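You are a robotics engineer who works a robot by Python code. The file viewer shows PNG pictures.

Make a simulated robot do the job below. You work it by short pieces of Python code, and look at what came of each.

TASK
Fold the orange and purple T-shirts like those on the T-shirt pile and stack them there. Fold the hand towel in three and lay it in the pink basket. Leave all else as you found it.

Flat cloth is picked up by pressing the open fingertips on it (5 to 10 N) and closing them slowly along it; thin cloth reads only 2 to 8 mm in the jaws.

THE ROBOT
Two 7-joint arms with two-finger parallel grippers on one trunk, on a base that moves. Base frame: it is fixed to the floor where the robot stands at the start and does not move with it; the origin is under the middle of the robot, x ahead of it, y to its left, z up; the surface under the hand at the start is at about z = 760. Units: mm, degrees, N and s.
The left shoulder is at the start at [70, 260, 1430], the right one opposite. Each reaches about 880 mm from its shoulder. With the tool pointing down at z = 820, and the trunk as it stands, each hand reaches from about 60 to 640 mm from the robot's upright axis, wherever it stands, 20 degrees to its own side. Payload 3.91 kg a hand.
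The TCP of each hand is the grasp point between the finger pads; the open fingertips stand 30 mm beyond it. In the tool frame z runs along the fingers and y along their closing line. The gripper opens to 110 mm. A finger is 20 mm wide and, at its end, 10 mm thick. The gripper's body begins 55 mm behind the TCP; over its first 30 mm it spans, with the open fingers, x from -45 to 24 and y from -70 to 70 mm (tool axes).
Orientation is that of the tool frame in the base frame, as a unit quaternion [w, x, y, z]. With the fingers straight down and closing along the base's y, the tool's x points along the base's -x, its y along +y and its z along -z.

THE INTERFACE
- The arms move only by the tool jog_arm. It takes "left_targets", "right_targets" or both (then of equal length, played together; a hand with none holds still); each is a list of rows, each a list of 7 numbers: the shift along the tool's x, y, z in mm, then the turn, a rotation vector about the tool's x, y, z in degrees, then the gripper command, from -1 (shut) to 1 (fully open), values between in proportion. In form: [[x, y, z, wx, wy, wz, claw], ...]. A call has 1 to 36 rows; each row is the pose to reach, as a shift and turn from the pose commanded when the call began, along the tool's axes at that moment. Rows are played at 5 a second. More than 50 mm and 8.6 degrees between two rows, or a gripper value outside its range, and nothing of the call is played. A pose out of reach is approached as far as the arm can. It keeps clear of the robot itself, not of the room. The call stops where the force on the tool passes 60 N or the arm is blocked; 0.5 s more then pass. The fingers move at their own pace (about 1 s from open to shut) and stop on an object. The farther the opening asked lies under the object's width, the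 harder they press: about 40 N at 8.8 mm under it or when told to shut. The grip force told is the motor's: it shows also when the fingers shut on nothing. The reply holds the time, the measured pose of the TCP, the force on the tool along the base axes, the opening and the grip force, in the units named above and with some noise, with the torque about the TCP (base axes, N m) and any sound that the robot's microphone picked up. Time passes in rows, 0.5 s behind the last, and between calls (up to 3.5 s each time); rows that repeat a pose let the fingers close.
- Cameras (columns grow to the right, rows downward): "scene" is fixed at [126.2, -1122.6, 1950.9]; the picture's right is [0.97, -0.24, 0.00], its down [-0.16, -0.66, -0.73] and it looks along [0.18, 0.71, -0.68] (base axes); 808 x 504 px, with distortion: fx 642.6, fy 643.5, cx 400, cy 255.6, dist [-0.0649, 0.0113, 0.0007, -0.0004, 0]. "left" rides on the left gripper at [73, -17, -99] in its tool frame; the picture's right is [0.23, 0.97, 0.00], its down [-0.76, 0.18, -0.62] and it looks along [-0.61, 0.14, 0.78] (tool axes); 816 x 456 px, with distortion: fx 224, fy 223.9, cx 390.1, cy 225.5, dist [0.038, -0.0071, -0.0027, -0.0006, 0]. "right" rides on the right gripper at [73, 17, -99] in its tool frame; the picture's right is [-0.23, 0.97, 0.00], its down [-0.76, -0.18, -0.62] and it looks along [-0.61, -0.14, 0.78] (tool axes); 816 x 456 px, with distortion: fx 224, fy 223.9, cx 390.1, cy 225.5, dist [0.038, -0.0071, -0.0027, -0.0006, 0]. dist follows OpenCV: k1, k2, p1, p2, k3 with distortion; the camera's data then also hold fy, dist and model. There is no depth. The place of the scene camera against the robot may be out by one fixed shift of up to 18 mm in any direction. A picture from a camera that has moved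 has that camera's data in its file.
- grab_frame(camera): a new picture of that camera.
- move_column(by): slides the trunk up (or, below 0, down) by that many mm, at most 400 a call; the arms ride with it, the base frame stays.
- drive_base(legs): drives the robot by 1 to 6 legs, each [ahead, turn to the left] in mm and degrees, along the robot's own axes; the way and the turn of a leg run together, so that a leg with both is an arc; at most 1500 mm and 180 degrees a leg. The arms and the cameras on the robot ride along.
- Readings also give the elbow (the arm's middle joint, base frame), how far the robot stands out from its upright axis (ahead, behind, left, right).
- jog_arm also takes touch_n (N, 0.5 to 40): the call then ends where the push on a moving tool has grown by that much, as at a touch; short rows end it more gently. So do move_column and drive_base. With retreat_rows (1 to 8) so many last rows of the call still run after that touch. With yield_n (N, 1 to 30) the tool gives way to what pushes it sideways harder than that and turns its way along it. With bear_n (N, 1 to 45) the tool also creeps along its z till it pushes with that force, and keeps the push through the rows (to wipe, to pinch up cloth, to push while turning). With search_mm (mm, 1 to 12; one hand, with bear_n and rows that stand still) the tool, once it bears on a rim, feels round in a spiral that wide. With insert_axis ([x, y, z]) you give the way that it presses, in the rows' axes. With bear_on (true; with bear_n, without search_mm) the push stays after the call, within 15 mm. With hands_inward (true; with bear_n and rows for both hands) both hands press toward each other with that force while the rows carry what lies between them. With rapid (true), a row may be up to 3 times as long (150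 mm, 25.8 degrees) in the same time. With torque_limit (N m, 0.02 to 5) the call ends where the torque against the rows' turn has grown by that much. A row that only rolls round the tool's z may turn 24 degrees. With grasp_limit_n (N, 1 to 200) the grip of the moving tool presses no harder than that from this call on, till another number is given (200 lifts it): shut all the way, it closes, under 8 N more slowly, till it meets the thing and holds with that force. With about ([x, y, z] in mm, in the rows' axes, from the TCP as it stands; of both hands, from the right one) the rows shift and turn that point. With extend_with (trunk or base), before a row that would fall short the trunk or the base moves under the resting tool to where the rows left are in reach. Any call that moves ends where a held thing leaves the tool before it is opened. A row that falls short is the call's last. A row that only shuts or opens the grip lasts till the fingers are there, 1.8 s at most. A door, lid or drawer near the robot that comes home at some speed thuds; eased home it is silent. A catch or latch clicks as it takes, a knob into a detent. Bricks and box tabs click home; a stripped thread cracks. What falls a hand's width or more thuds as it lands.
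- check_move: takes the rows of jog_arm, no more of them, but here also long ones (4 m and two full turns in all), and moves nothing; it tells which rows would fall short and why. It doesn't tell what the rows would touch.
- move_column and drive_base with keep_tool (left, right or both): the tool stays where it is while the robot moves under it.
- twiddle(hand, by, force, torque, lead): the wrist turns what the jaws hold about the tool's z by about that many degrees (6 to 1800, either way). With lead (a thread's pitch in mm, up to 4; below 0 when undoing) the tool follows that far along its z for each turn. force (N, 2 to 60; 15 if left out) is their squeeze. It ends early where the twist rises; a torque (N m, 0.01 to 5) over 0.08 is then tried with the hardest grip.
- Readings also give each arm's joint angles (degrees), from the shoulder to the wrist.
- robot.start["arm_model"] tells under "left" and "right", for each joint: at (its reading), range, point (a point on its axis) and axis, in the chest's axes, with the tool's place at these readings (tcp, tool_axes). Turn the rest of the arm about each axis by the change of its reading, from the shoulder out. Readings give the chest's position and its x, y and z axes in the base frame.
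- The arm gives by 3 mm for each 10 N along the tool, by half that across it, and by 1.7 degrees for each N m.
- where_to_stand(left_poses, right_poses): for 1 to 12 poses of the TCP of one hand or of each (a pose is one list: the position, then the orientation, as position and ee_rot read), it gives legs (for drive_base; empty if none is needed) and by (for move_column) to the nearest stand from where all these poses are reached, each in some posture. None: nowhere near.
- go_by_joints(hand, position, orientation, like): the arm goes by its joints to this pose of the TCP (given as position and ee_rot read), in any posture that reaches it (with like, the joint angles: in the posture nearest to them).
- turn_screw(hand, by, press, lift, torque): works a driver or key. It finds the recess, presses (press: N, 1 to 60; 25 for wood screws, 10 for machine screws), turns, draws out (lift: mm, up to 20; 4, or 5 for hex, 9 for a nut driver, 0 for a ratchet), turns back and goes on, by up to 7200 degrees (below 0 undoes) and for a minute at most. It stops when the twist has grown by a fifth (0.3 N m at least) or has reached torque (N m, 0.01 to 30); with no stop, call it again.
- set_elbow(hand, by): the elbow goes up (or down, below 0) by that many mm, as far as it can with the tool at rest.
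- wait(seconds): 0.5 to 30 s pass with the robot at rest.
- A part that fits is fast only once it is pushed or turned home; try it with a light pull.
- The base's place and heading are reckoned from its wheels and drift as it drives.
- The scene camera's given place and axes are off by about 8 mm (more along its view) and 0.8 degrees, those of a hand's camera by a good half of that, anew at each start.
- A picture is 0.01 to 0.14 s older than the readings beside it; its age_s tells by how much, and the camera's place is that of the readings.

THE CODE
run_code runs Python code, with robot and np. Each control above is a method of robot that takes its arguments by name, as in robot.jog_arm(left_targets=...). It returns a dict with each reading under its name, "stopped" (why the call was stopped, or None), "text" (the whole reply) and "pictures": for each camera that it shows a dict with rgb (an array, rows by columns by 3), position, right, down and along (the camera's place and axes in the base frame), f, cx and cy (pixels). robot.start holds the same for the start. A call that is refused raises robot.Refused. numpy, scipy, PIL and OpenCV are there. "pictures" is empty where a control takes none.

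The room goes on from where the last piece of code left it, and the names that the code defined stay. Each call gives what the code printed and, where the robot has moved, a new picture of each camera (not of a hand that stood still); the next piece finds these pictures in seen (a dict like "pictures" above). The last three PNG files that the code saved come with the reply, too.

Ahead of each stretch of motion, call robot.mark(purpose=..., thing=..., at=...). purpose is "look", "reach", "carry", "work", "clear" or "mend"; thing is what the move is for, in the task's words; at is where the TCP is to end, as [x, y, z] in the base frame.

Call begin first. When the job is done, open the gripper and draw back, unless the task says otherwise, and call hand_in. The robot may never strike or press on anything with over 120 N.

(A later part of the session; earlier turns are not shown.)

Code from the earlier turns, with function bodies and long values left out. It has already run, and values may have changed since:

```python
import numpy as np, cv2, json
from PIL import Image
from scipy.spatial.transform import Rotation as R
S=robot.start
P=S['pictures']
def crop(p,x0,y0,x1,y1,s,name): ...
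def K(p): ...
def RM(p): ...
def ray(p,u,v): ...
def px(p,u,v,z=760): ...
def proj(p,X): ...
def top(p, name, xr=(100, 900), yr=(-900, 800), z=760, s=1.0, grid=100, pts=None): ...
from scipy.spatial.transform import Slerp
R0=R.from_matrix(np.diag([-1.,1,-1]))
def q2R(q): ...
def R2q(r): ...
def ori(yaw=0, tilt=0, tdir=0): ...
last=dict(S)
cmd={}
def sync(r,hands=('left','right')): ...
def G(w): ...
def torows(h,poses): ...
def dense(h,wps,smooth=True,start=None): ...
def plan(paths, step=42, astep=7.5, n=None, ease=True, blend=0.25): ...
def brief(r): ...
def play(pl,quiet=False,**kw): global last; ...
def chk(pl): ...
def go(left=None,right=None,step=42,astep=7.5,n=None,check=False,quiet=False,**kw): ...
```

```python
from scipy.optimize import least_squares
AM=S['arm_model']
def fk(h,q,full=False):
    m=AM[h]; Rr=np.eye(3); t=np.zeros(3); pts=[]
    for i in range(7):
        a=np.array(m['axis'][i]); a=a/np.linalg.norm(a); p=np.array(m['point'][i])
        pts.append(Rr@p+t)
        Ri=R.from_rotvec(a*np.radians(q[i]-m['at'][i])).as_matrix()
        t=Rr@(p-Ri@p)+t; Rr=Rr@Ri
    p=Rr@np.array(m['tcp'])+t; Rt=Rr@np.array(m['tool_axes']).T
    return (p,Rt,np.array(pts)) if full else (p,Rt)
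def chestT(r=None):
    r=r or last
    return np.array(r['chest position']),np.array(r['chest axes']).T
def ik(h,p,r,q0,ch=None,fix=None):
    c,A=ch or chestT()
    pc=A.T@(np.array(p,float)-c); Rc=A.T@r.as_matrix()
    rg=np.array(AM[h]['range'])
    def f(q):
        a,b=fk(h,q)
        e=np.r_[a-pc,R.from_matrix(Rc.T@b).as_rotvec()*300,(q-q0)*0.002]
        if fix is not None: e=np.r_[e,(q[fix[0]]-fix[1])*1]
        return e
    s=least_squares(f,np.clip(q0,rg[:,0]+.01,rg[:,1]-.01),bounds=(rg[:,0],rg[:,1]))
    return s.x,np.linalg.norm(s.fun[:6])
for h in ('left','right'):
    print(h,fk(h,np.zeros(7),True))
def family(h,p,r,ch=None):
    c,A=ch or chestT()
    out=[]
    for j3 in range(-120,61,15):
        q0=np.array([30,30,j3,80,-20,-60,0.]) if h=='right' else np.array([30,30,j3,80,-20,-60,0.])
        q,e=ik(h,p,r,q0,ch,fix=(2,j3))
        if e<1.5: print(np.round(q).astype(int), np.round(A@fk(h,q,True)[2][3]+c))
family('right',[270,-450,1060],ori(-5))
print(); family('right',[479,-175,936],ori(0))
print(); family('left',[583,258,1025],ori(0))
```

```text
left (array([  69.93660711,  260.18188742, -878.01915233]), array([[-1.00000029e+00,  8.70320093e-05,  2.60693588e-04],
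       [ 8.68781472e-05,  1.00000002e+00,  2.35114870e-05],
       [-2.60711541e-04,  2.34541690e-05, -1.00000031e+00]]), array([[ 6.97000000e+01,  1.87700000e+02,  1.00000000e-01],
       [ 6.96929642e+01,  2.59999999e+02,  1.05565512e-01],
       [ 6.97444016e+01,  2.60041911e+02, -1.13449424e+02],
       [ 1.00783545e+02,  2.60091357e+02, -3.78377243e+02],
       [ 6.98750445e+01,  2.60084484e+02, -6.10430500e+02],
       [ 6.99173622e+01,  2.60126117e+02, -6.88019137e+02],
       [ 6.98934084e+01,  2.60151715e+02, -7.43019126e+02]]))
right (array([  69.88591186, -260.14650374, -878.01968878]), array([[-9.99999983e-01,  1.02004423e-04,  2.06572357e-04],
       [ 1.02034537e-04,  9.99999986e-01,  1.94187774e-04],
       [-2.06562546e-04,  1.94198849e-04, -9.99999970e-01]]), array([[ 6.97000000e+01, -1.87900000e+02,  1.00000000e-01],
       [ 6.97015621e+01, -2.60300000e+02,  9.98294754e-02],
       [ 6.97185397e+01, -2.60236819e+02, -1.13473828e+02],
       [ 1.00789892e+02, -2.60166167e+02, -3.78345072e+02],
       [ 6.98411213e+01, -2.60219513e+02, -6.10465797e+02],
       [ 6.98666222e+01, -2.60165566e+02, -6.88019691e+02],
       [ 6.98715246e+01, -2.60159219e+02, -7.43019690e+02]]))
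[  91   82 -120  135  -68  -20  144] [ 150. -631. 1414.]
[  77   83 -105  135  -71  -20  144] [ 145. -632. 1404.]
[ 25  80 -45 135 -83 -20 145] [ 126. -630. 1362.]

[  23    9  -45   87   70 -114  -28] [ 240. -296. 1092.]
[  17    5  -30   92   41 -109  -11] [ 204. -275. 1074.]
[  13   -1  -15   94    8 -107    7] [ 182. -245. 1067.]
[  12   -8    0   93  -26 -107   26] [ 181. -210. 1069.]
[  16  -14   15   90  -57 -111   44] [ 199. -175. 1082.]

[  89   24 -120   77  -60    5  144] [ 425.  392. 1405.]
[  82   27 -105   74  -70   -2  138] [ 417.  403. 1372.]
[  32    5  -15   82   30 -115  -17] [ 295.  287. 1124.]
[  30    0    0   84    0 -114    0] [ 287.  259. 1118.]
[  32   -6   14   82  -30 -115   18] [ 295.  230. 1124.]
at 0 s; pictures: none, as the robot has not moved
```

```python
for tgt in [([300,-450,930],ori(-5)),([300,-450,900],ori(-20)),([350,-450,960],ori(-20,10,-60)),([330,-480,1000],ori(-30,25,-60)),([400,-450,930],ori(-50))]:
    print(tgt[0]); go(right=[tgt],check=True)
    family('right',tgt[0],tgt[1])
```

```text
[300, -450, 930]
right hand would fall short: row 2, 3, 4, 5, 6, 7, 8, 9 (row 2: the arm would meet the robot's body; short by 6.0 mm and 0.0 degrees; another posture of the arm reaches the last pose; with extend_with the robot looks for a place from which the rows are in reach)
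[  68   69 -120  113  -44  -25  130] [ 212. -605. 1355.]
[  57   71 -105  113  -49  -26  129] [ 194. -608. 1340.]
[ 46  71 -90 112 -54 -27 127] [ 178. -609. 1325.]
[ 35  71 -75 112 -59 -28 126] [ 163. -609. 1309.]
[ 24  70 -60 112 -64 -30 124] [ 148. -606. 1291.]
[ 14  67 -45 111 -70 -32 122] [ 132. -600. 1270.]
[  5  62 -30 110 -78 -34 120] [ 115. -588. 1242.]
[ -11   23    0  111   69 -114  -57] [  34. -409. 1081.]
[ -11   12   15  113   44 -111  -50] [  30. -347. 1061.]
[  -8    2   30  114   17 -109  -40] [  46. -288. 1051.]
[  -2   -6   45  114  -10 -109  -31] [  81. -242. 1050.]
[   6  -11   60  114  -34 -110  -23] [ 126. -212. 1057.]
[300, -450, 900]
right hand would fall short: row 4, 5, 6, 7, 8, 9 (row 4: the arm would meet the robot's body; short by 32.0 mm and 2.0 degrees; another posture of the arm reaches the last pose; with extend_with the robot looks for a place from which the rows are in reach)
[  64   66 -120  108  -39  -25  143] [ 221. -597. 1337.]
[  53   68 -105  108  -45  -26  141] [ 200. -601. 1322.]
[ 42  69 -90 108 -49 -27 138] [ 182. -602. 1307.]
[ 32  68 -75 107 -54 -29 136] [ 164. -602. 1291.]
[ 21  67 -60 107 -60 -31 134] [ 147. -598. 1273.]
[ 12  64 -45 106 -66 -33 132] [ 129. -591. 1252.]
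[  3  59 -30 105 -73 -36 129] [ 109. -578. 1225.]
[ -2  52 -15 104 -83 -41 125] [  90. -555. 1190.]
[  -9   20    0  105   77 -110  -52] [  44. -390. 1073.]
[ -10   10   15  108   49 -106  -41] [  36. -332. 1058.]
[  -8    1   30  109   19 -104  -28] [  46. -280. 1051.]
[  -3   -6   45  109  -11 -103  -14] [  74. -241. 1050.]
[   5  -10   60  108  -39 -105   -2] [ 116. -218. 1055.]
[350, -450, 960]
right hand would fall short: row 4, 5, 6, 7, 8, 9 (row 4: the arm would meet the robot's body; short by 20.0 mm and 1.0 degrees; another posture of the arm reaches the last pose; with extend_with the robot looks for a place from which the rows are in reach)
[  75   64 -120  115  -54  -33  156] [ 250. -589. 1364.]
[  64   66 -105  115  -60  -34  154] [ 231. -594. 1343.]
[  -5   32  -15  114   71 -111  -29] [  70. -456. 1104.]
[  -8   22    0  115   48 -108  -22] [  51. -404. 1078.]
[  -8   11   15  116   21 -106  -13] [  50. -343. 1059.]
[  -4    2   30  117   -6 -105   -4] [  71. -287. 1050.]
[   3   -6   45  116  -32 -106    5] [ 110. -242. 1052.]
[  11  -11   60  115  -56 -109   13] [ 160. -213. 1063.]
[330, -480, 1000]
every row is in reach
[  -2   55  -45  125   84 -102    2] [  84. -559. 1194.]
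[ -10   49  -30  126   71 -101    4] [  52. -538. 1170.]
[ -16   41  -15  126   54 -100    6] [  20. -503. 1141.]
[-18  30   0 126  33 -99  10] [  -3. -450. 1108.]
[-17  18  15 127   8 -98  15] [  -5. -383. 1078.]
[-12   6  30 127 -17 -98  20] [  20. -315. 1057.]
[ -4  -3  45 126 -41 -99  25] [  66. -260. 1049.]
[   6  -10   60  126  -63 -100   28] [ 123. -221. 1055.]
[400, -450, 930]
every row is in reach
[   5   19    0   96   61 -112  -10] [ 131. -386. 1076.]
[   4   11   15   99   31 -109    4] [ 124. -339. 1062.]
[   6    3   30  101   -1 -107   20] [ 136. -297. 1057.]
[  11   -2   45   99  -32 -109   36] [ 167. -267. 1062.]
[  19   -6   60   96  -61 -112   51] [ 209. -250. 1076.]
at 0 s; pictures: scene
```

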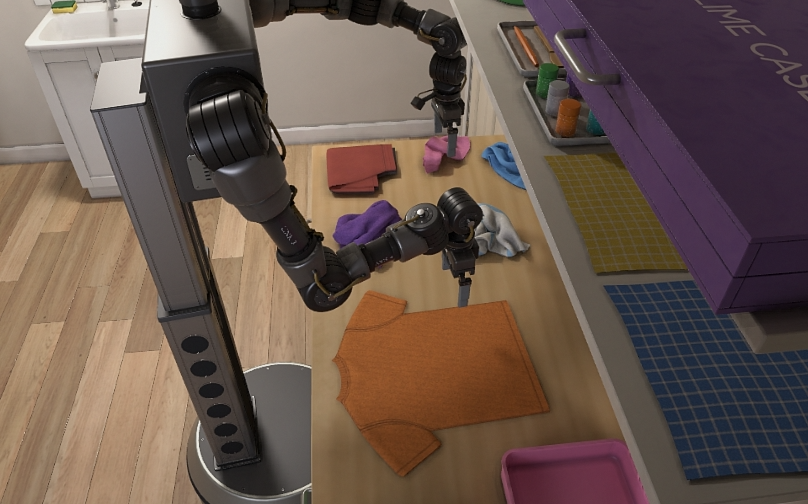

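```python
c,A=chestT()
q0=np.array(last['right_joint angles'])
tp,tr=[270,-450,1020],ori(0)
q1,e=ik('right',tp,tr,np.array([57,71,-85,113,-49,-26,129.]),fix=(2,-80)); print(q1,e)
for t in np.linspace(0,1,11):
    p,Rt,pts=fk('right',q0+(q1-q0)*t,True); print(np.round(p+c),np.round(Rt[:,2],2),np.round(pts[3]+c))
```

```text
[ 47.69338273  80.46518596 -80.00006695 129.73527276 -68.47070688
 -24.93698926 133.83728922] 3.979050287919773e-05
[ 480. -175.  936.] [ 0. -0. -1.] [ 181. -239. 1067.]
[ 533. -205.  972.] [ 0.26 -0.12 -0.96] [ 202. -290. 1074.]
[ 570. -221. 1009.] [ 0.48 -0.16 -0.86] [ 220. -341. 1090.]
[ 588. -227. 1038.] [ 0.64 -0.13 -0.76] [ 234. -390. 1112.]
[ 588. -231. 1053.] [ 0.72 -0.05 -0.69] [ 241. -437. 1140.]
[ 571. -240. 1055.] [ 0.73  0.04 -0.68] [ 243. -482. 1173.]
[ 538. -261. 1044.] [ 0.68  0.1  -0.73] [ 238. -522. 1211.]
[ 491. -297. 1028.] [ 0.57  0.13 -0.81] [ 225. -558. 1251.]
[ 429. -344. 1015.] [ 0.42  0.11 -0.9 ] [ 205. -588. 1291.]
[ 355. -398. 1011.] [ 0.22  0.06 -0.97] [ 177. -612. 1332.]
[ 270. -450. 1020.] [ 0.  0. -1.] [ 142. -629. 1371.]
at 0 s; pictures: none, as the robot has not moved
```

```python
robot.mark(purpose='reach',thing='orange T-shirt',at=tp)
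last=robot.go_by_joints(hand='right',position=tp,orientation=R2q(tr),like=[float(x) for x in q1]); brief(last)
cmd['right']=(np.array(tp,float),tr,1.0)
p=robot.grab_frame(camera='right')['pictures']['right']
top(p,'a.png',xr=(-100,900),yr=(-1300,200),s=1);
```

```text
t=3.4 stopped=None
 left p=[583.4, 258.5, 1025.2] F=[0.3, -1.0, -0.2] w=110.1 f=0.1 j=[77, 27, -93, 71, -77, -8, 134] el=[410, 406, 1347]
 right p=[268.7, -450.7, 1019.5] F=[-0.4, 0.2, -0.1] w=110.2 f=0.2 j=[45, 81, -78, 130, -68, -25, 133] el=[137, -630, 1371]
 base=[-0.4, 0.5, -0.1] chest z=1429
at 3 s; pictures: scene, right, a.png
```

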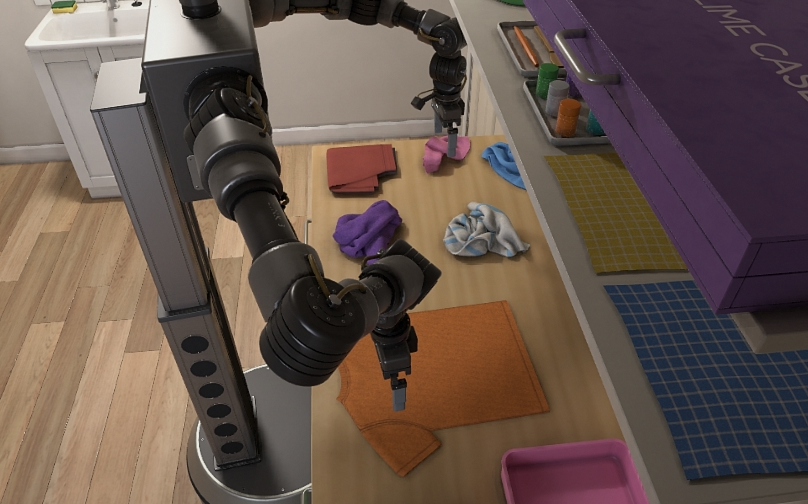

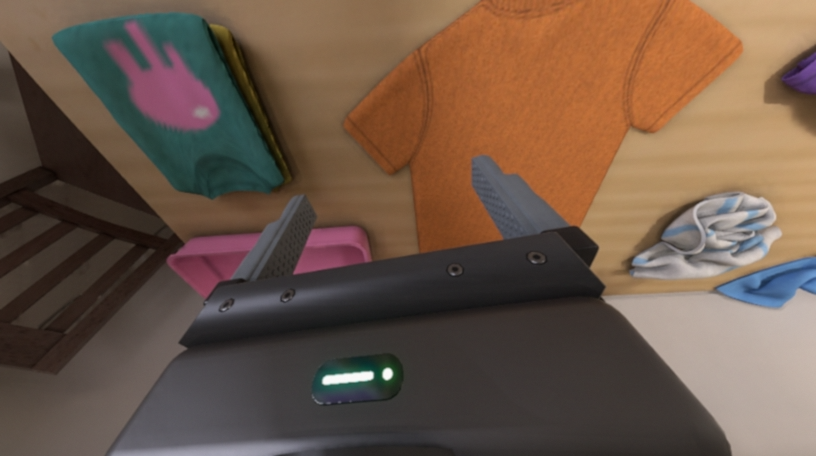

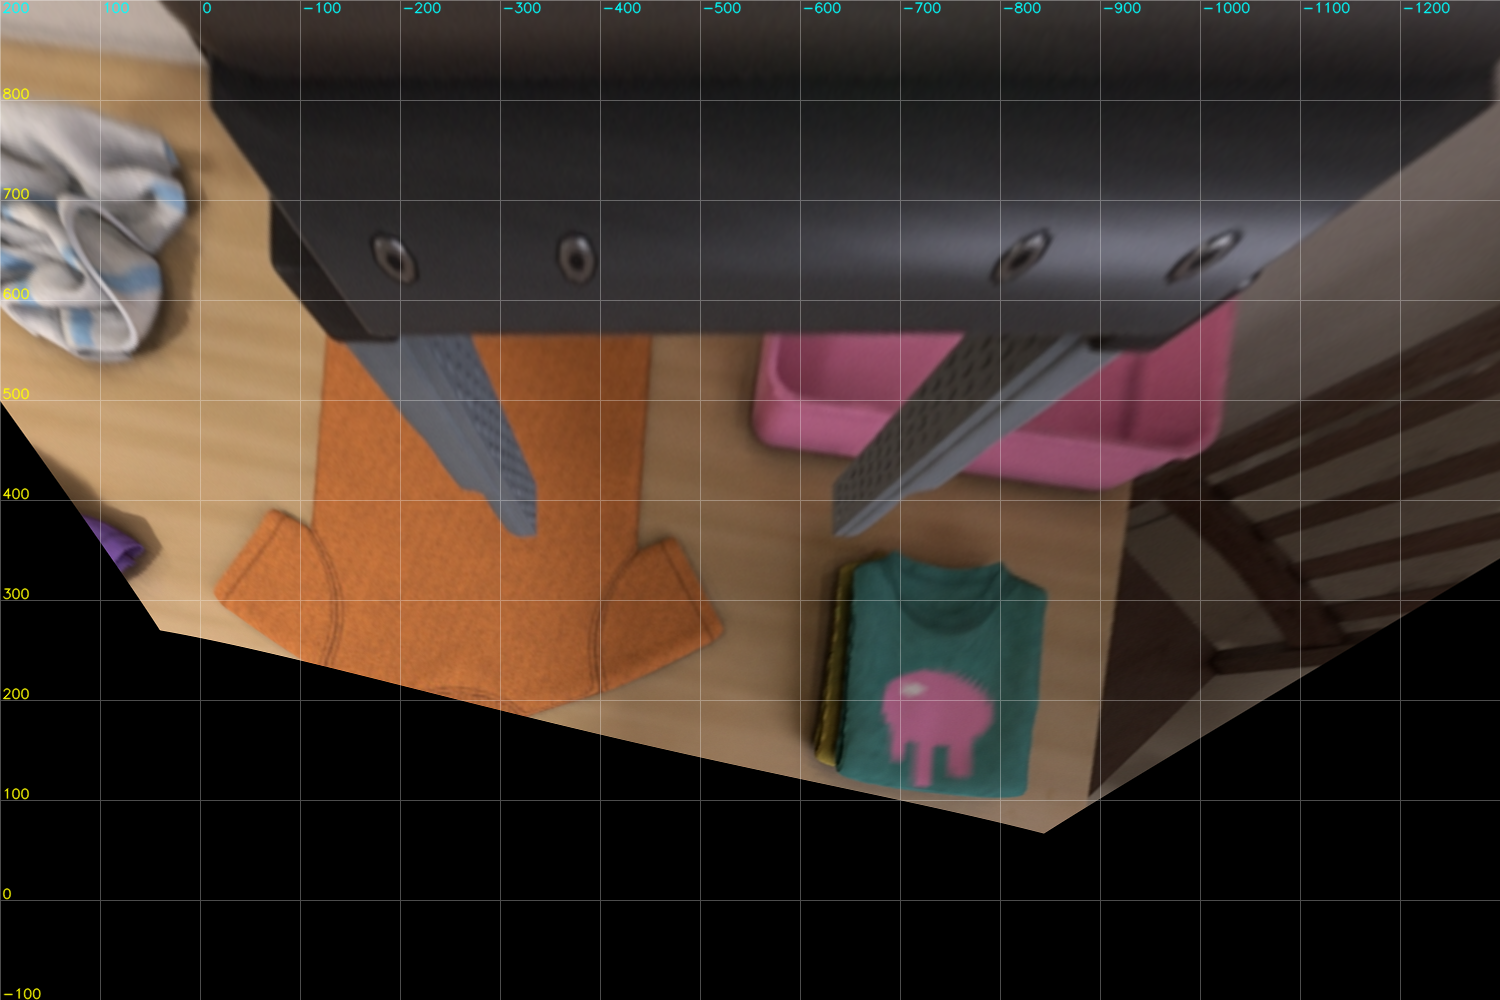

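```python
def grab(cam,n=3):
    ps=[robot.grab_frame(camera=cam)['pictures'][cam] for _ in range(n)]
    p=dict(ps[-1]); p['rgb']=np.mean([q['rgb'].astype(float) for q in ps],0).round().astype(np.uint8)
    for k in ('position','right','down','along'): p[k]=np.mean([q[k] for q in ps],0)
    return p
pR1=grab('right',5); pS1=grab('scene',5)
crop(pR1,40,0,320,220,5,'a.png')
top(pR1,'b.png',xr=(50,450),yr=(-950,-550),z=790,s=2.5,grid=50)
crop(pS1,310,120,560,290,5,'c.png')
```

```text
at 3 s; pictures: a.png, b.png, c.png
```

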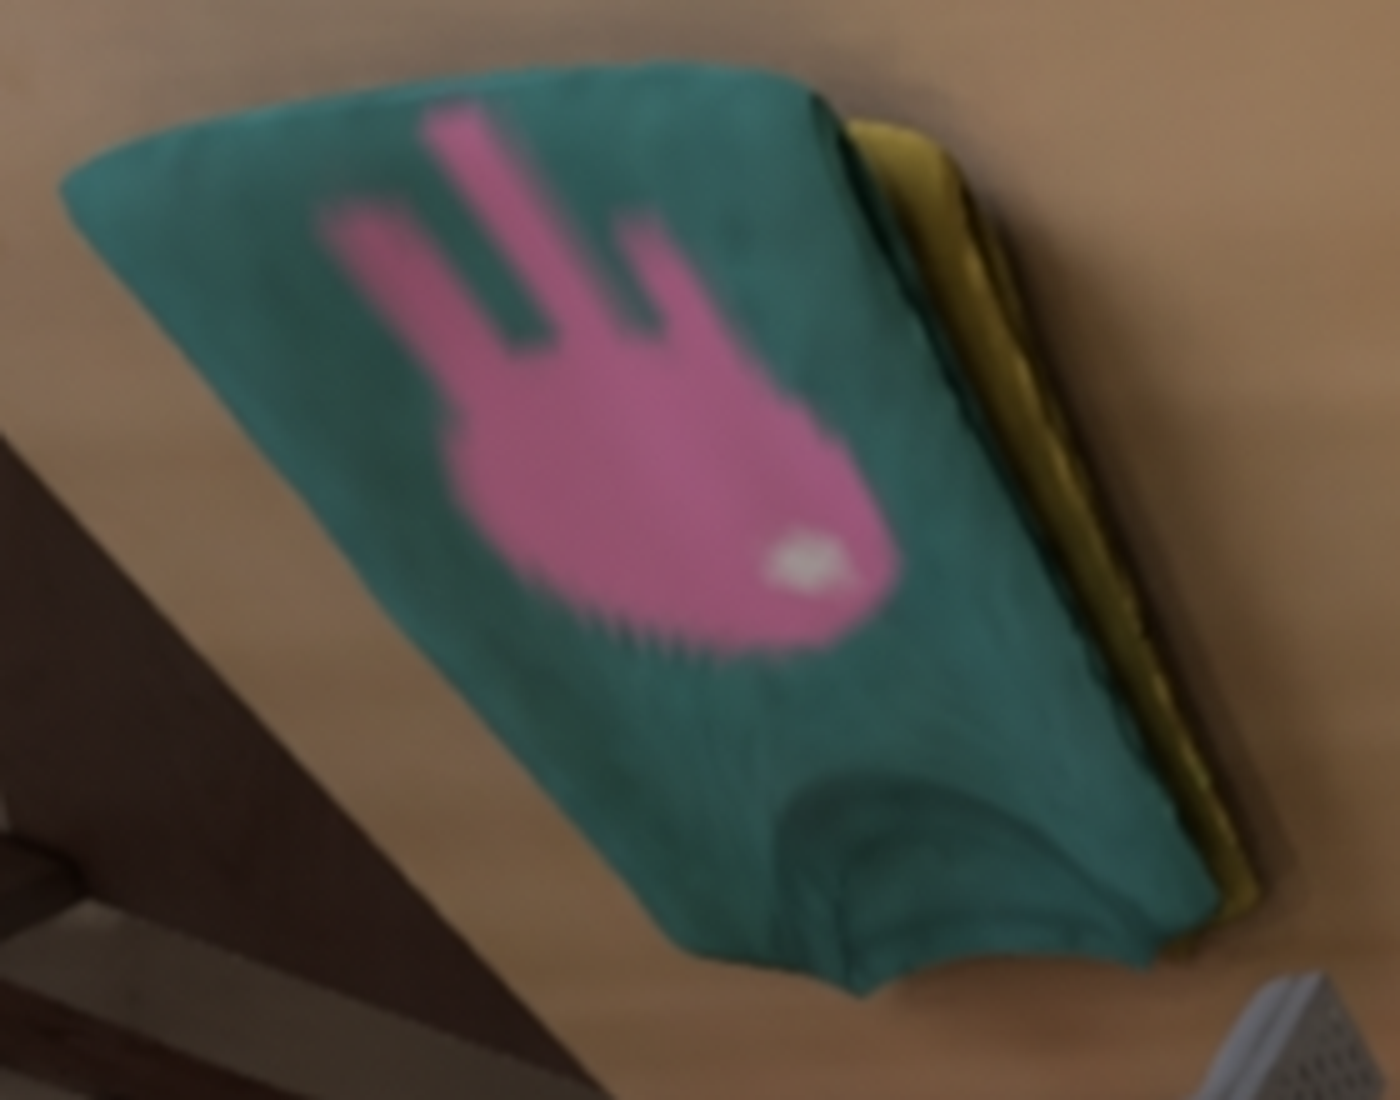

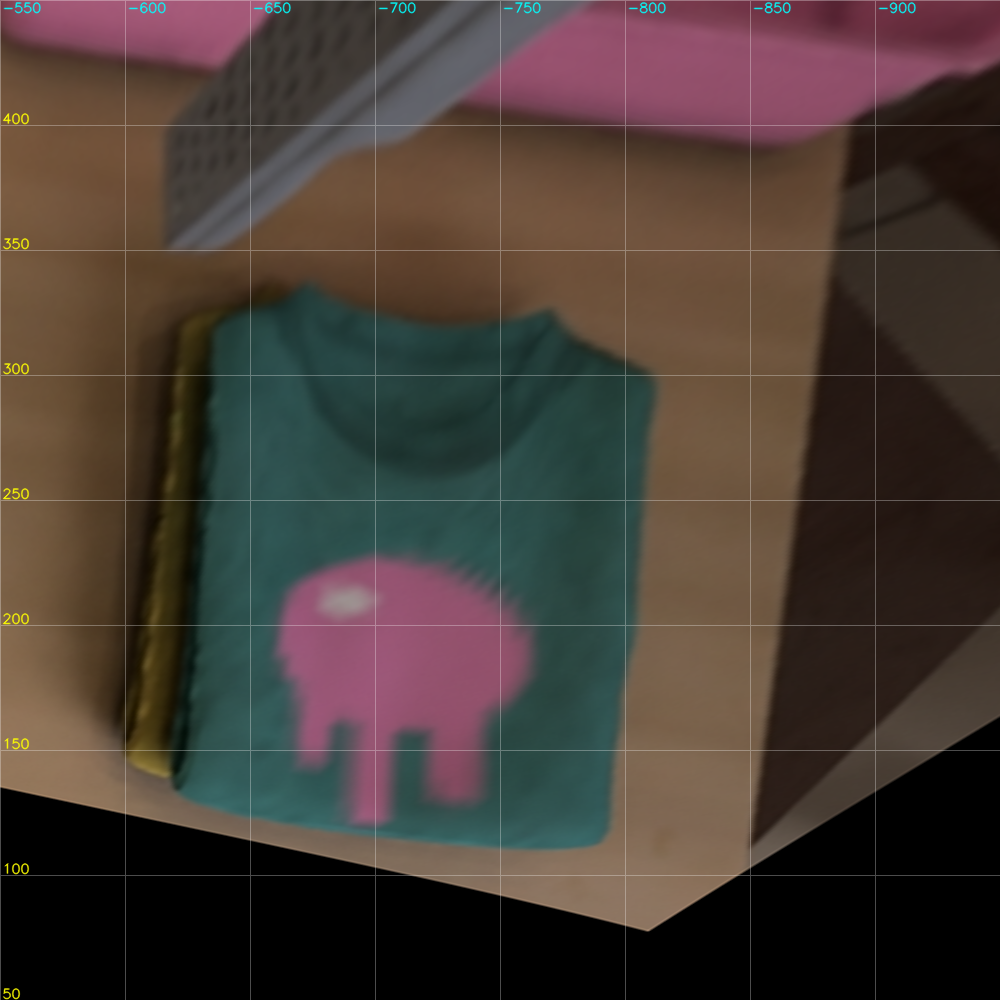

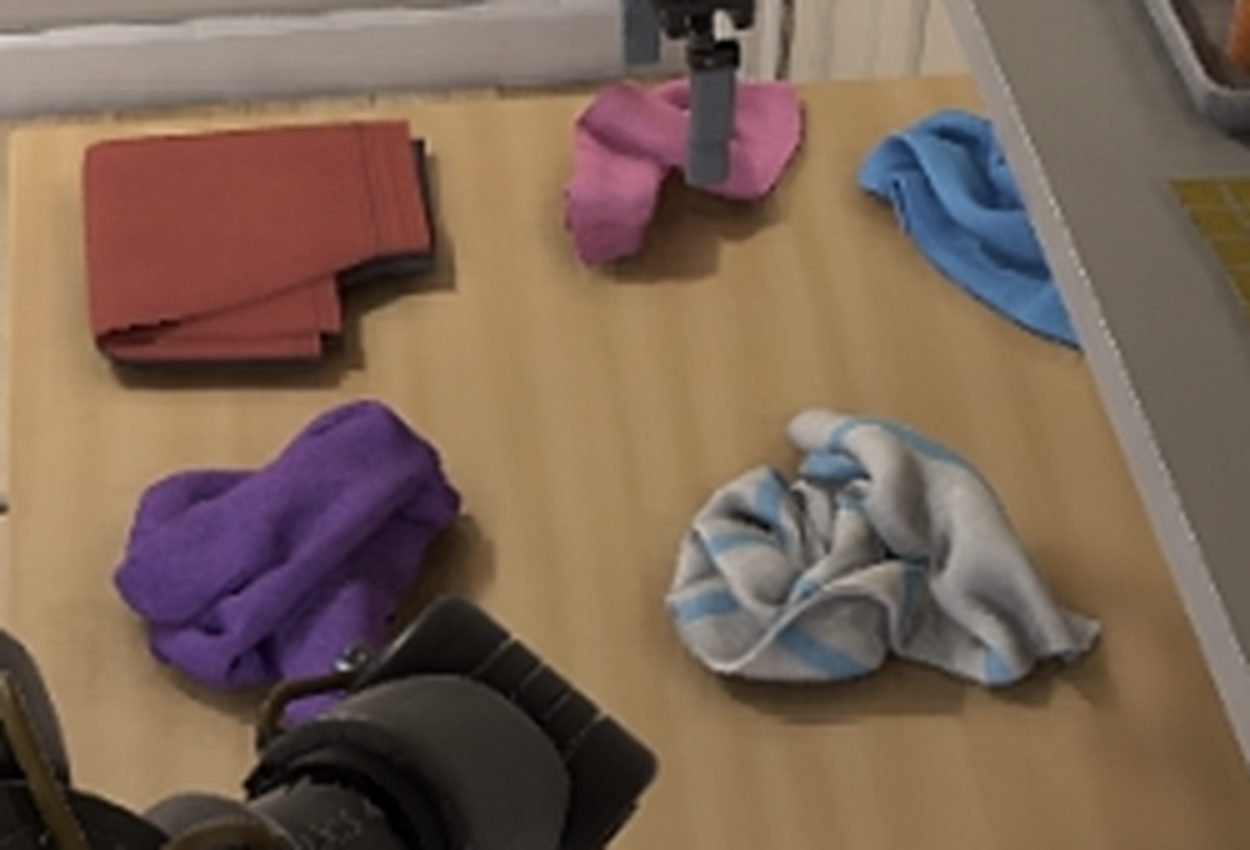

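```python
pL1=grab('left',6)
crop(pL1,360,130,590,290,6,'a.png')
crop(pL1,210,30,400,210,6,'b.png')
crop(pS1,270,440,350,504,10,'c.png')
```

```text
at 3 s; pictures: a.png, b.png, c.png
```

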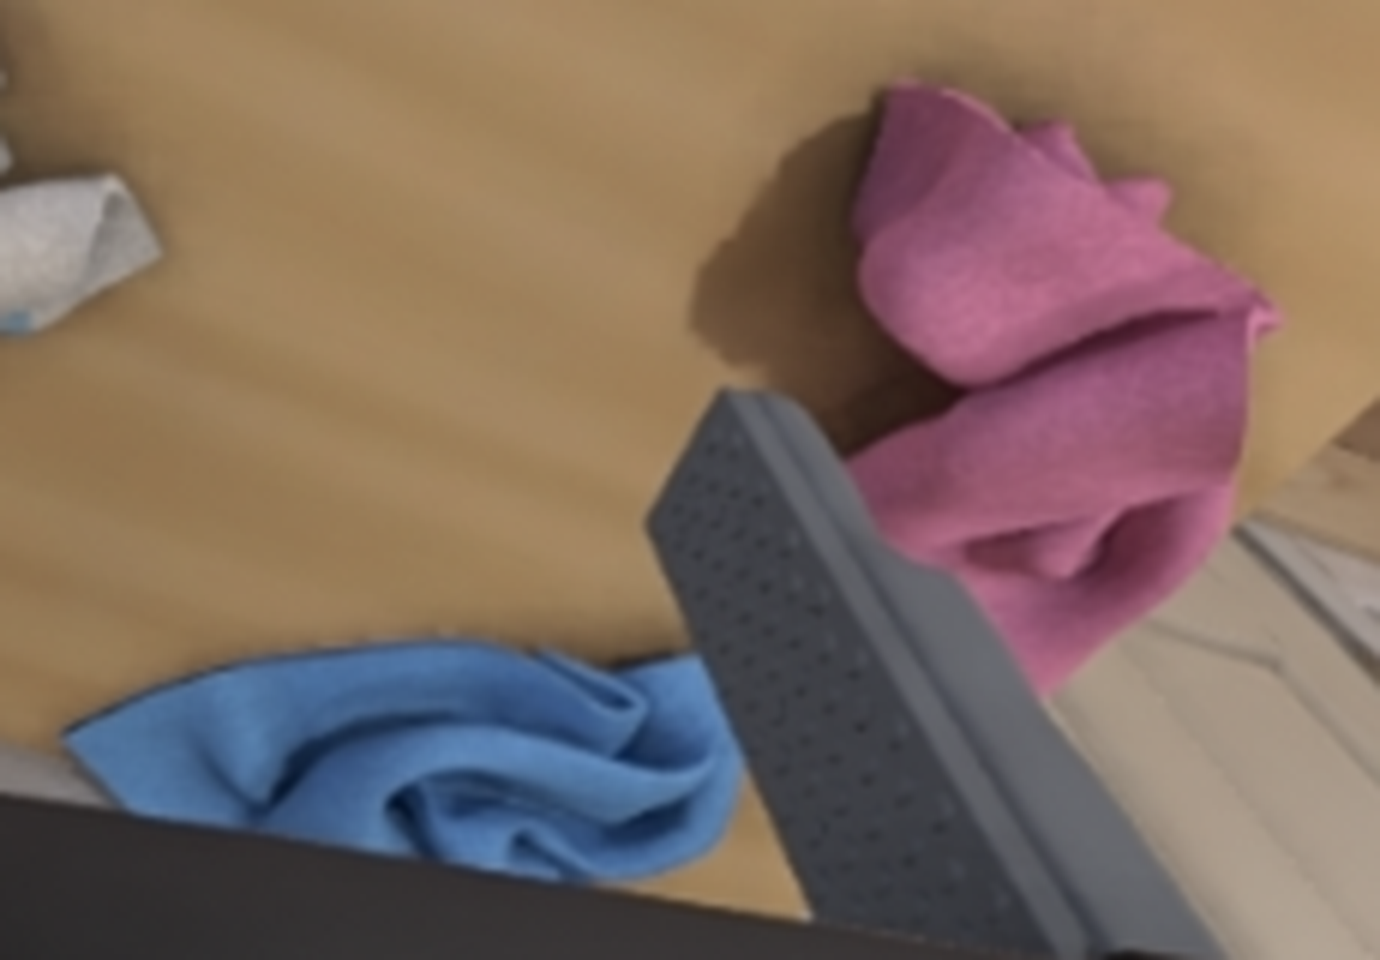

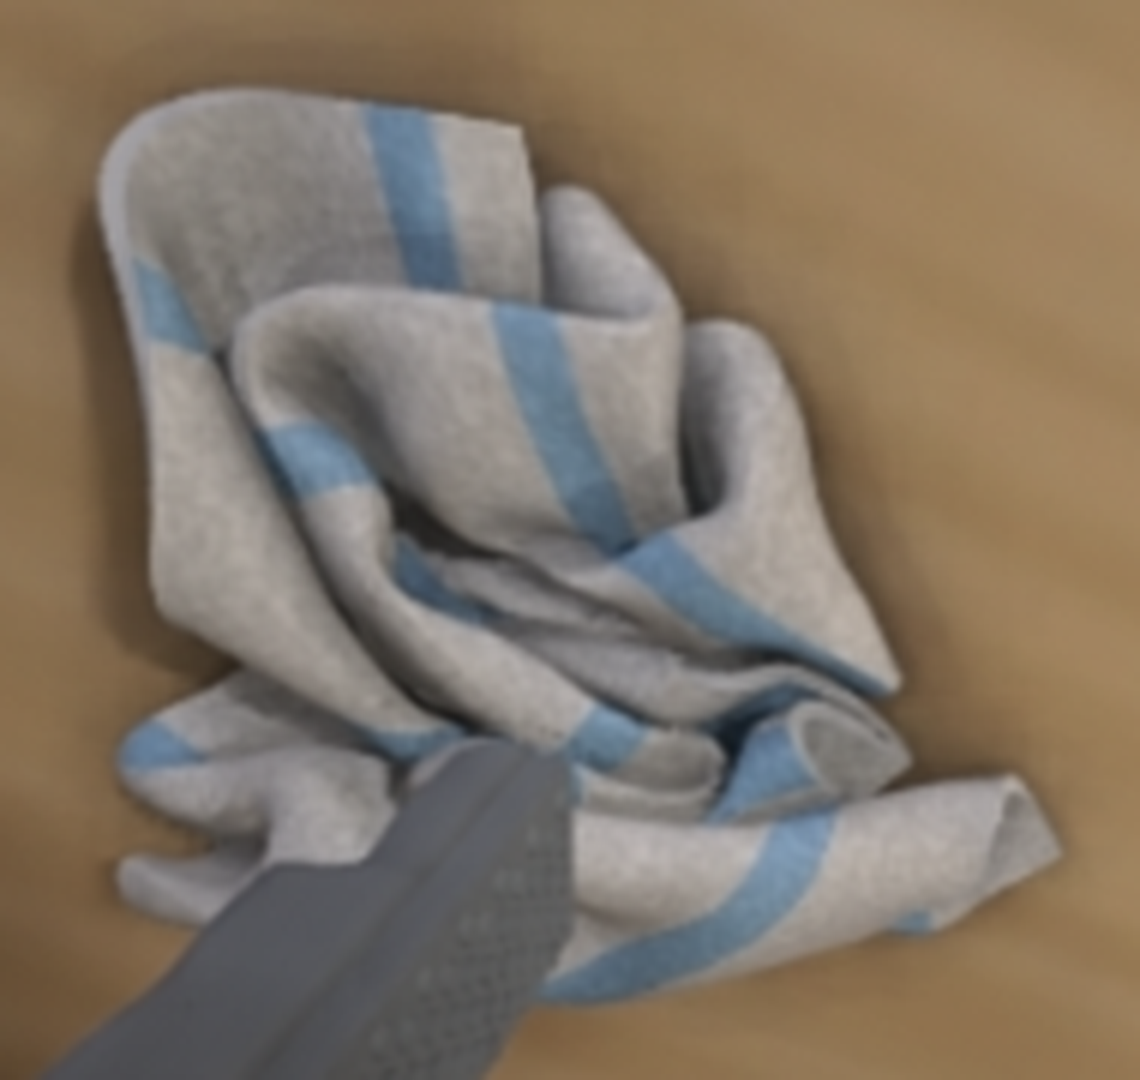

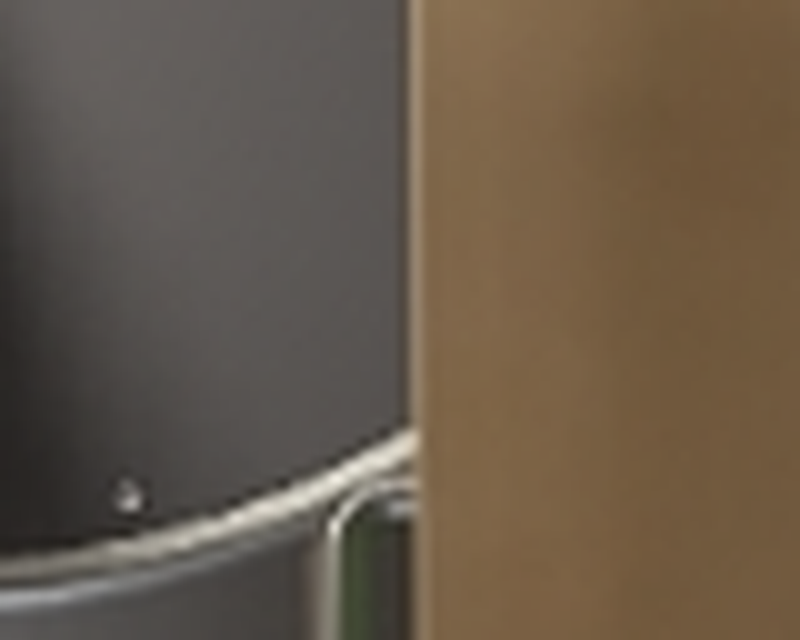

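```python
def overlay(p,X,box,s,name,col=(0,255,0)):
    x0,y0,x1,y1=box
    im=np.array(Image.fromarray(p['rgb'][y0:y1,x0:x1]).resize(((x1-x0)*s,(y1-y0)*s),Image.LANCZOS))
    for u,v in proj(p,X):
        cv2.circle(im,(int(round((u-x0+.5)*s-.5)),int(round((v-y0+.5)*s-.5))),3,col,1)
    if name: Image.fromarray(im).save(name)
    return im
def tips(h,r,w=110):
    p=np.array(r[h+'_position']); Rr=q2R(r[h+'_ee_rot'])
    return np.array([p+Rr.apply([a,b*(w/2+d),30]) for a in (-10,10) for b in (-1,1) for d in (0,10)])
a=overlay(pR1,tips('right',last),(260,130,540,250),5,None)
b=overlay(pL1,tips('left',last),(250,130,530,250),5,None)
Image.fromarray(np.vstack([a,b])).save('a.png')
a=overlay(pS1,tips('right',last),(370,350,430,420),8,None)
b=overlay(pS1,tips('left',last),(420,100,480,170),8,None)
c_=overlay(P['scene'],tips('right',S),(430,250,490,320),8,None)
Image.fromarray(np.hstack([a,b,c_])).save('b.png')
crop(pR1,330,0,760,190,4,'c.png')
```

```text
at 3 s; pictures: a.png, b.png, c.png
```

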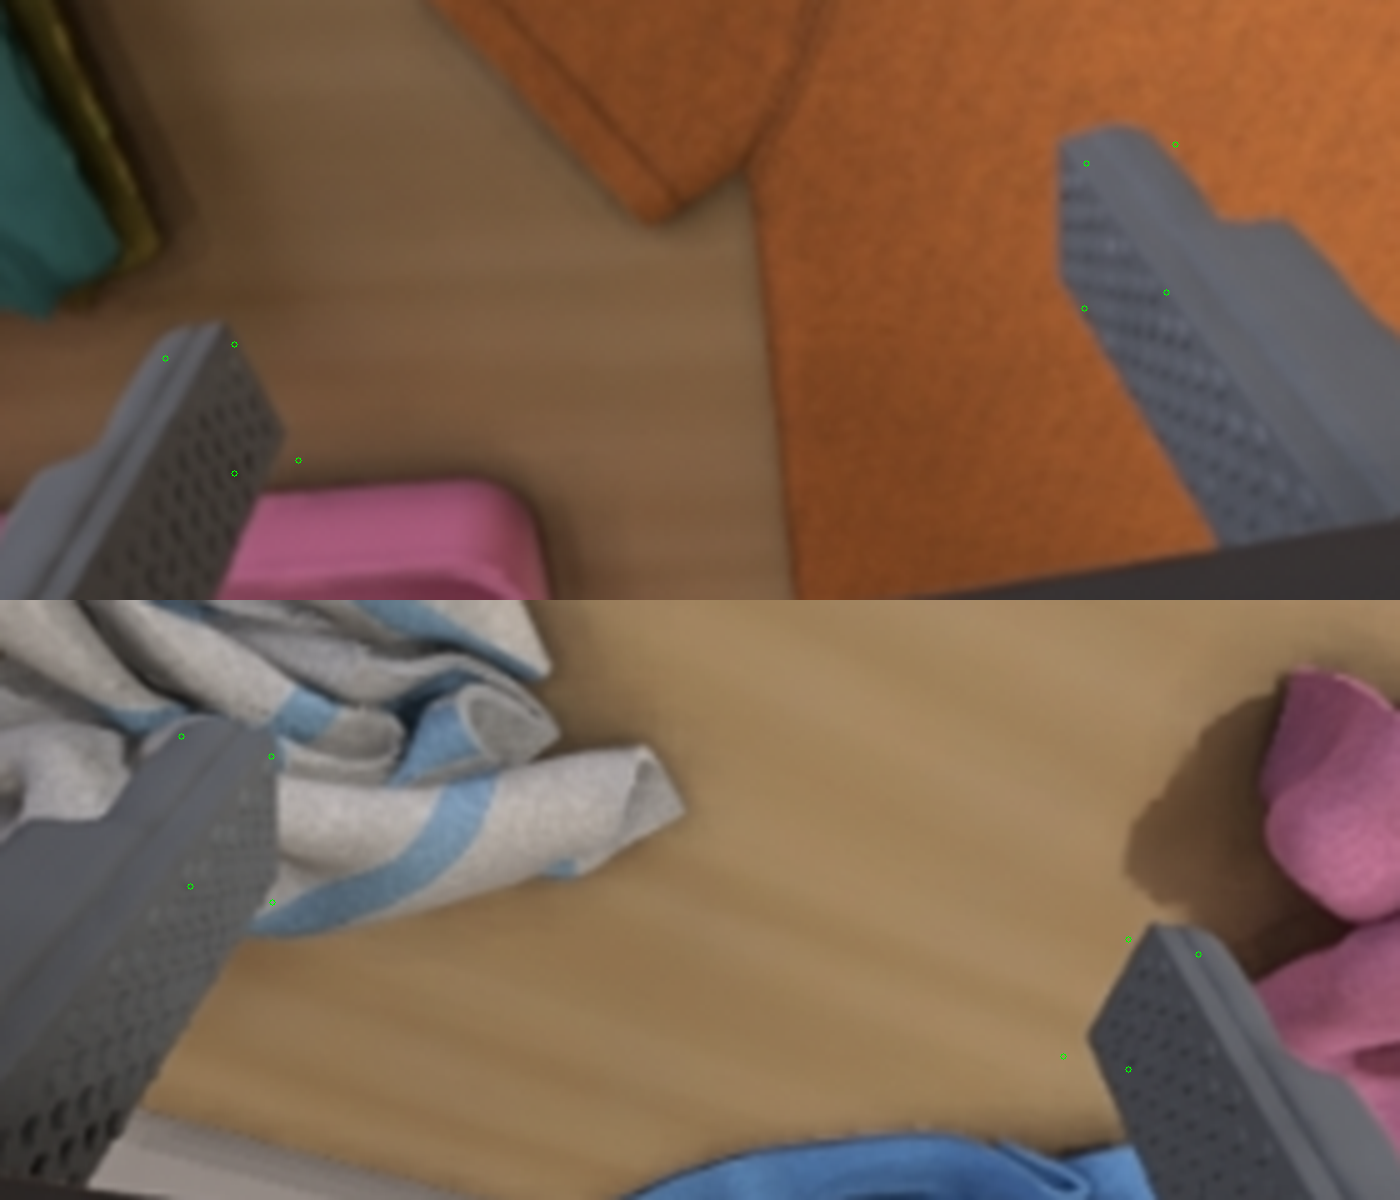

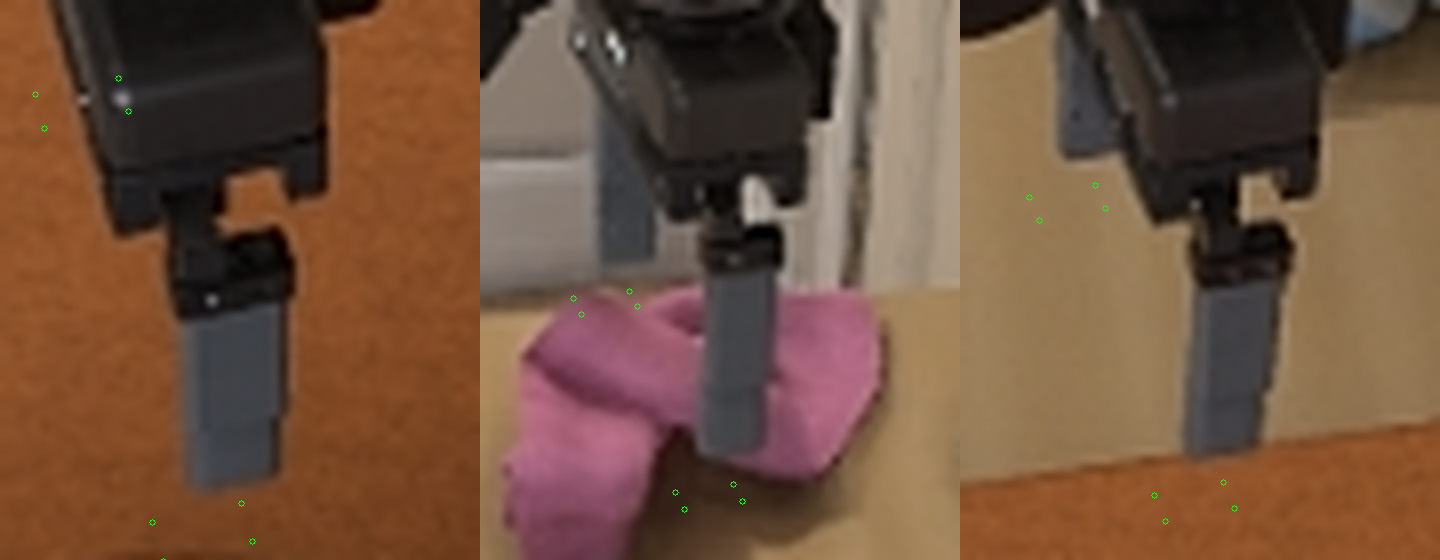

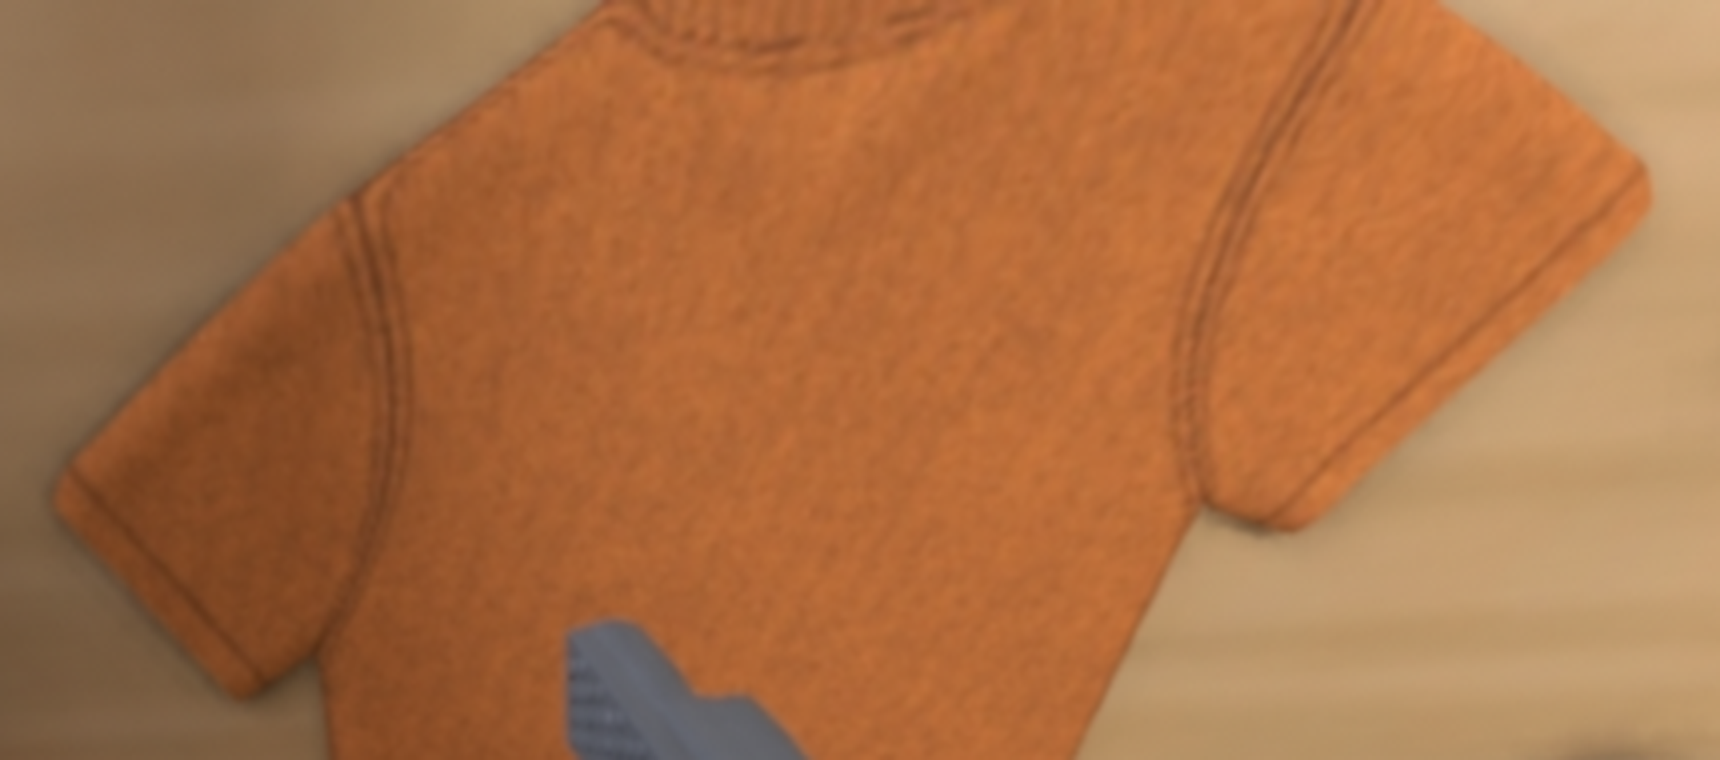

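```python
def cp(x0,y0,s,X,Y): return (x0+(X+.5)/s-.5,y0+(Y+.5)/s-.5)
def corr(p,v):
    M=RM(p); q=dict(p)
    q['position']=np.array(p['position'])+M.T@v[:3]
    M2=R.from_rotvec(np.radians(v[3:6])).as_matrix()@M
    q['right'],q['down'],q['along']=M2
    return q
def toolpt(r,h,v): return np.array(r[h+'_position'])+q2R(r[h+'_ee_rot']).apply(v)
names=['hemL','hemR','slLt','slLb','apL','apR','slRb','slRt','colL','colR']
sc=dict(zip(names,[cp(290,270,4,*a) for a in [(866,121),(1041,566),(313,81),(468,124),(457,175),(570,643),(607,695),(451,829),(167,360),(185,517)]]))
obs=[('scene',P['scene'],n,sc[n],0.5) for n in names]
for n,a in dict(slLt=(1662,185),slLb=(1295,537),apL=(1200,508),apR=(318,653),slRb=(245,706),slRt=(45,492)).items(): obs.append(('right',pR1,n,cp(330,0,4,*a),1))
obs+=[('right',P['right'],'hemL',(444.3,224.3),1),('right',P['right'],'slRb',cp(0,0,4,297,325),1.5),('right',P['right'],'apR',cp(0,0,4,374,227),1),('left',P['left'],'hemL',(108,79.5),1)]
kn=[]
for t,a in zip([(10,-55,30),(-10,-55,30),(10,55,30),(-10,55,30)],[(222,322),(285,433),(1058,143),(1060,280)]): kn.append(('right',pR1,toolpt(last,'right',t),cp(260,130,5,*a),1))
for t,a in zip([(10,-55,30),(-10,-55,30),(10,55,30),(-10,55,30)],[(277,138),(277,278),(1153,324),(1087,435)]): kn.append(('left',pL1,toolpt(last,'left',t),cp(250,130,5,*a),1))
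kn+=[('scene',pS1,toolpt(last,'right',(0,-63,30)),cp(370,350,8,237,485),.7),('scene',pS1,toolpt(last,'left',(0,-63,30)),cp(420,100,8,253,454),.7),('scene',pS1,toolpt(last,'left',(0,55,30)),cp(420,100,8,147,262),.7),
     ('scene',pS1,toolpt(S,'right',(0,-63,30)),cp(430,250,8,267,454),.7),('scene',pS1,toolpt(S,'right',(0,55,30)),cp(430,250,8,135,156),.7)]
ci={'scene':0,'right':1,'left':2}
def res(x):
    C=x[:18].reshape(3,6); z=x[18]; X=dict(zip(names,x[19:].reshape(-1,2))); e=[]
    for c,p,n,uv,sg in obs: e+=list((proj(corr(p,C[ci[c]]),[*X[n],z])[0]-uv)/sg)
    for c,p,Xk,uv,sg in kn: e+=list((proj(corr(p,C[ci[c]]),Xk)[0]-uv)/sg)
    e+=list(C[0]/[12,12,15,.6,.6,.6])+list(C[1]/[3,3,4,.4,.4,.4])+list(C[2]/[3,3,4,.4,.4,.4])+[(z-763)/4]
    return np.array(e)
x0=np.r_[np.zeros(18),762,np.array([px(P['scene'],*sc[n])[:2] for n in names]).ravel()]
s=least_squares(res,x0); CAL={k:s.x[:18].reshape(3,6)[i] for k,i in ci.items()}
print(np.round(s.x[:18].reshape(3,6),2),s.x[18],np.round(s.fun,1))
OP=dict(zip(names,s.x[19:].reshape(-1,2)))
for n in names: print(n,np.round(OP[n]))
_grab=grab
def grab(cam,n=3): return corr(_grab(cam,n),CAL[cam])
top(corr(P['scene'],CAL['scene']),'a.png',xr=(0,1000),yr=(-900,900),s=0.9,z=762);
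```

```text
[[-3.22  0.05 -6.84  0.56  0.16 -0.21]
 [ 1.63  2.71 -2.33  0.27 -0.25 -0.44]
 [ 0.26  1.63  2.34  0.21  0.76  0.27]] 760.3197527323402 [ 0.1  0.2  0.   0.  -0.9  0.2  1.3  0.2 -0.1 -0.1 -0.2 -0.5  0.9  0.3
 -0.7  0.1  0.   0.   0.   0.   0.2  0.9  0.2 -1.3 -0.1  0.1 -0.1  1.9
 -0.8 -1.   0.1  1.   0.9 -0.7  1.1 -1.2 -0.3 -0.4 -0.7  0.6 -0.1  0.2
  0.2  1.3 -0.1 -1.1 -0.3  0.3  0.4 -1.4  0.8  0.6 -0.3 -0.5 -0.6  1.4
  0.4 -0.5 -0.3 -0.5  0.3 -0.3 -0.9  0.1  0.2  1.  -0.3  0.  -0.5  0.9
  0.3 -0.4  0.5  0.9 -0.6  0.7 -0.6 -1.1  0.1  0.5  0.6  0.5  1.9  0.7
 -0.7]
hemL [ 643. -121.]
hemR [ 619. -452.]
slLt [310.  -1.]
slLb [400. -62.]
apL [ 381. -101.]
apR [ 358. -434.]
slRb [ 369. -469.]
slRt [ 271. -522.]
colL [ 183. -198.]
colR [ 175. -307.]
at 3 s; pictures: a.png
```

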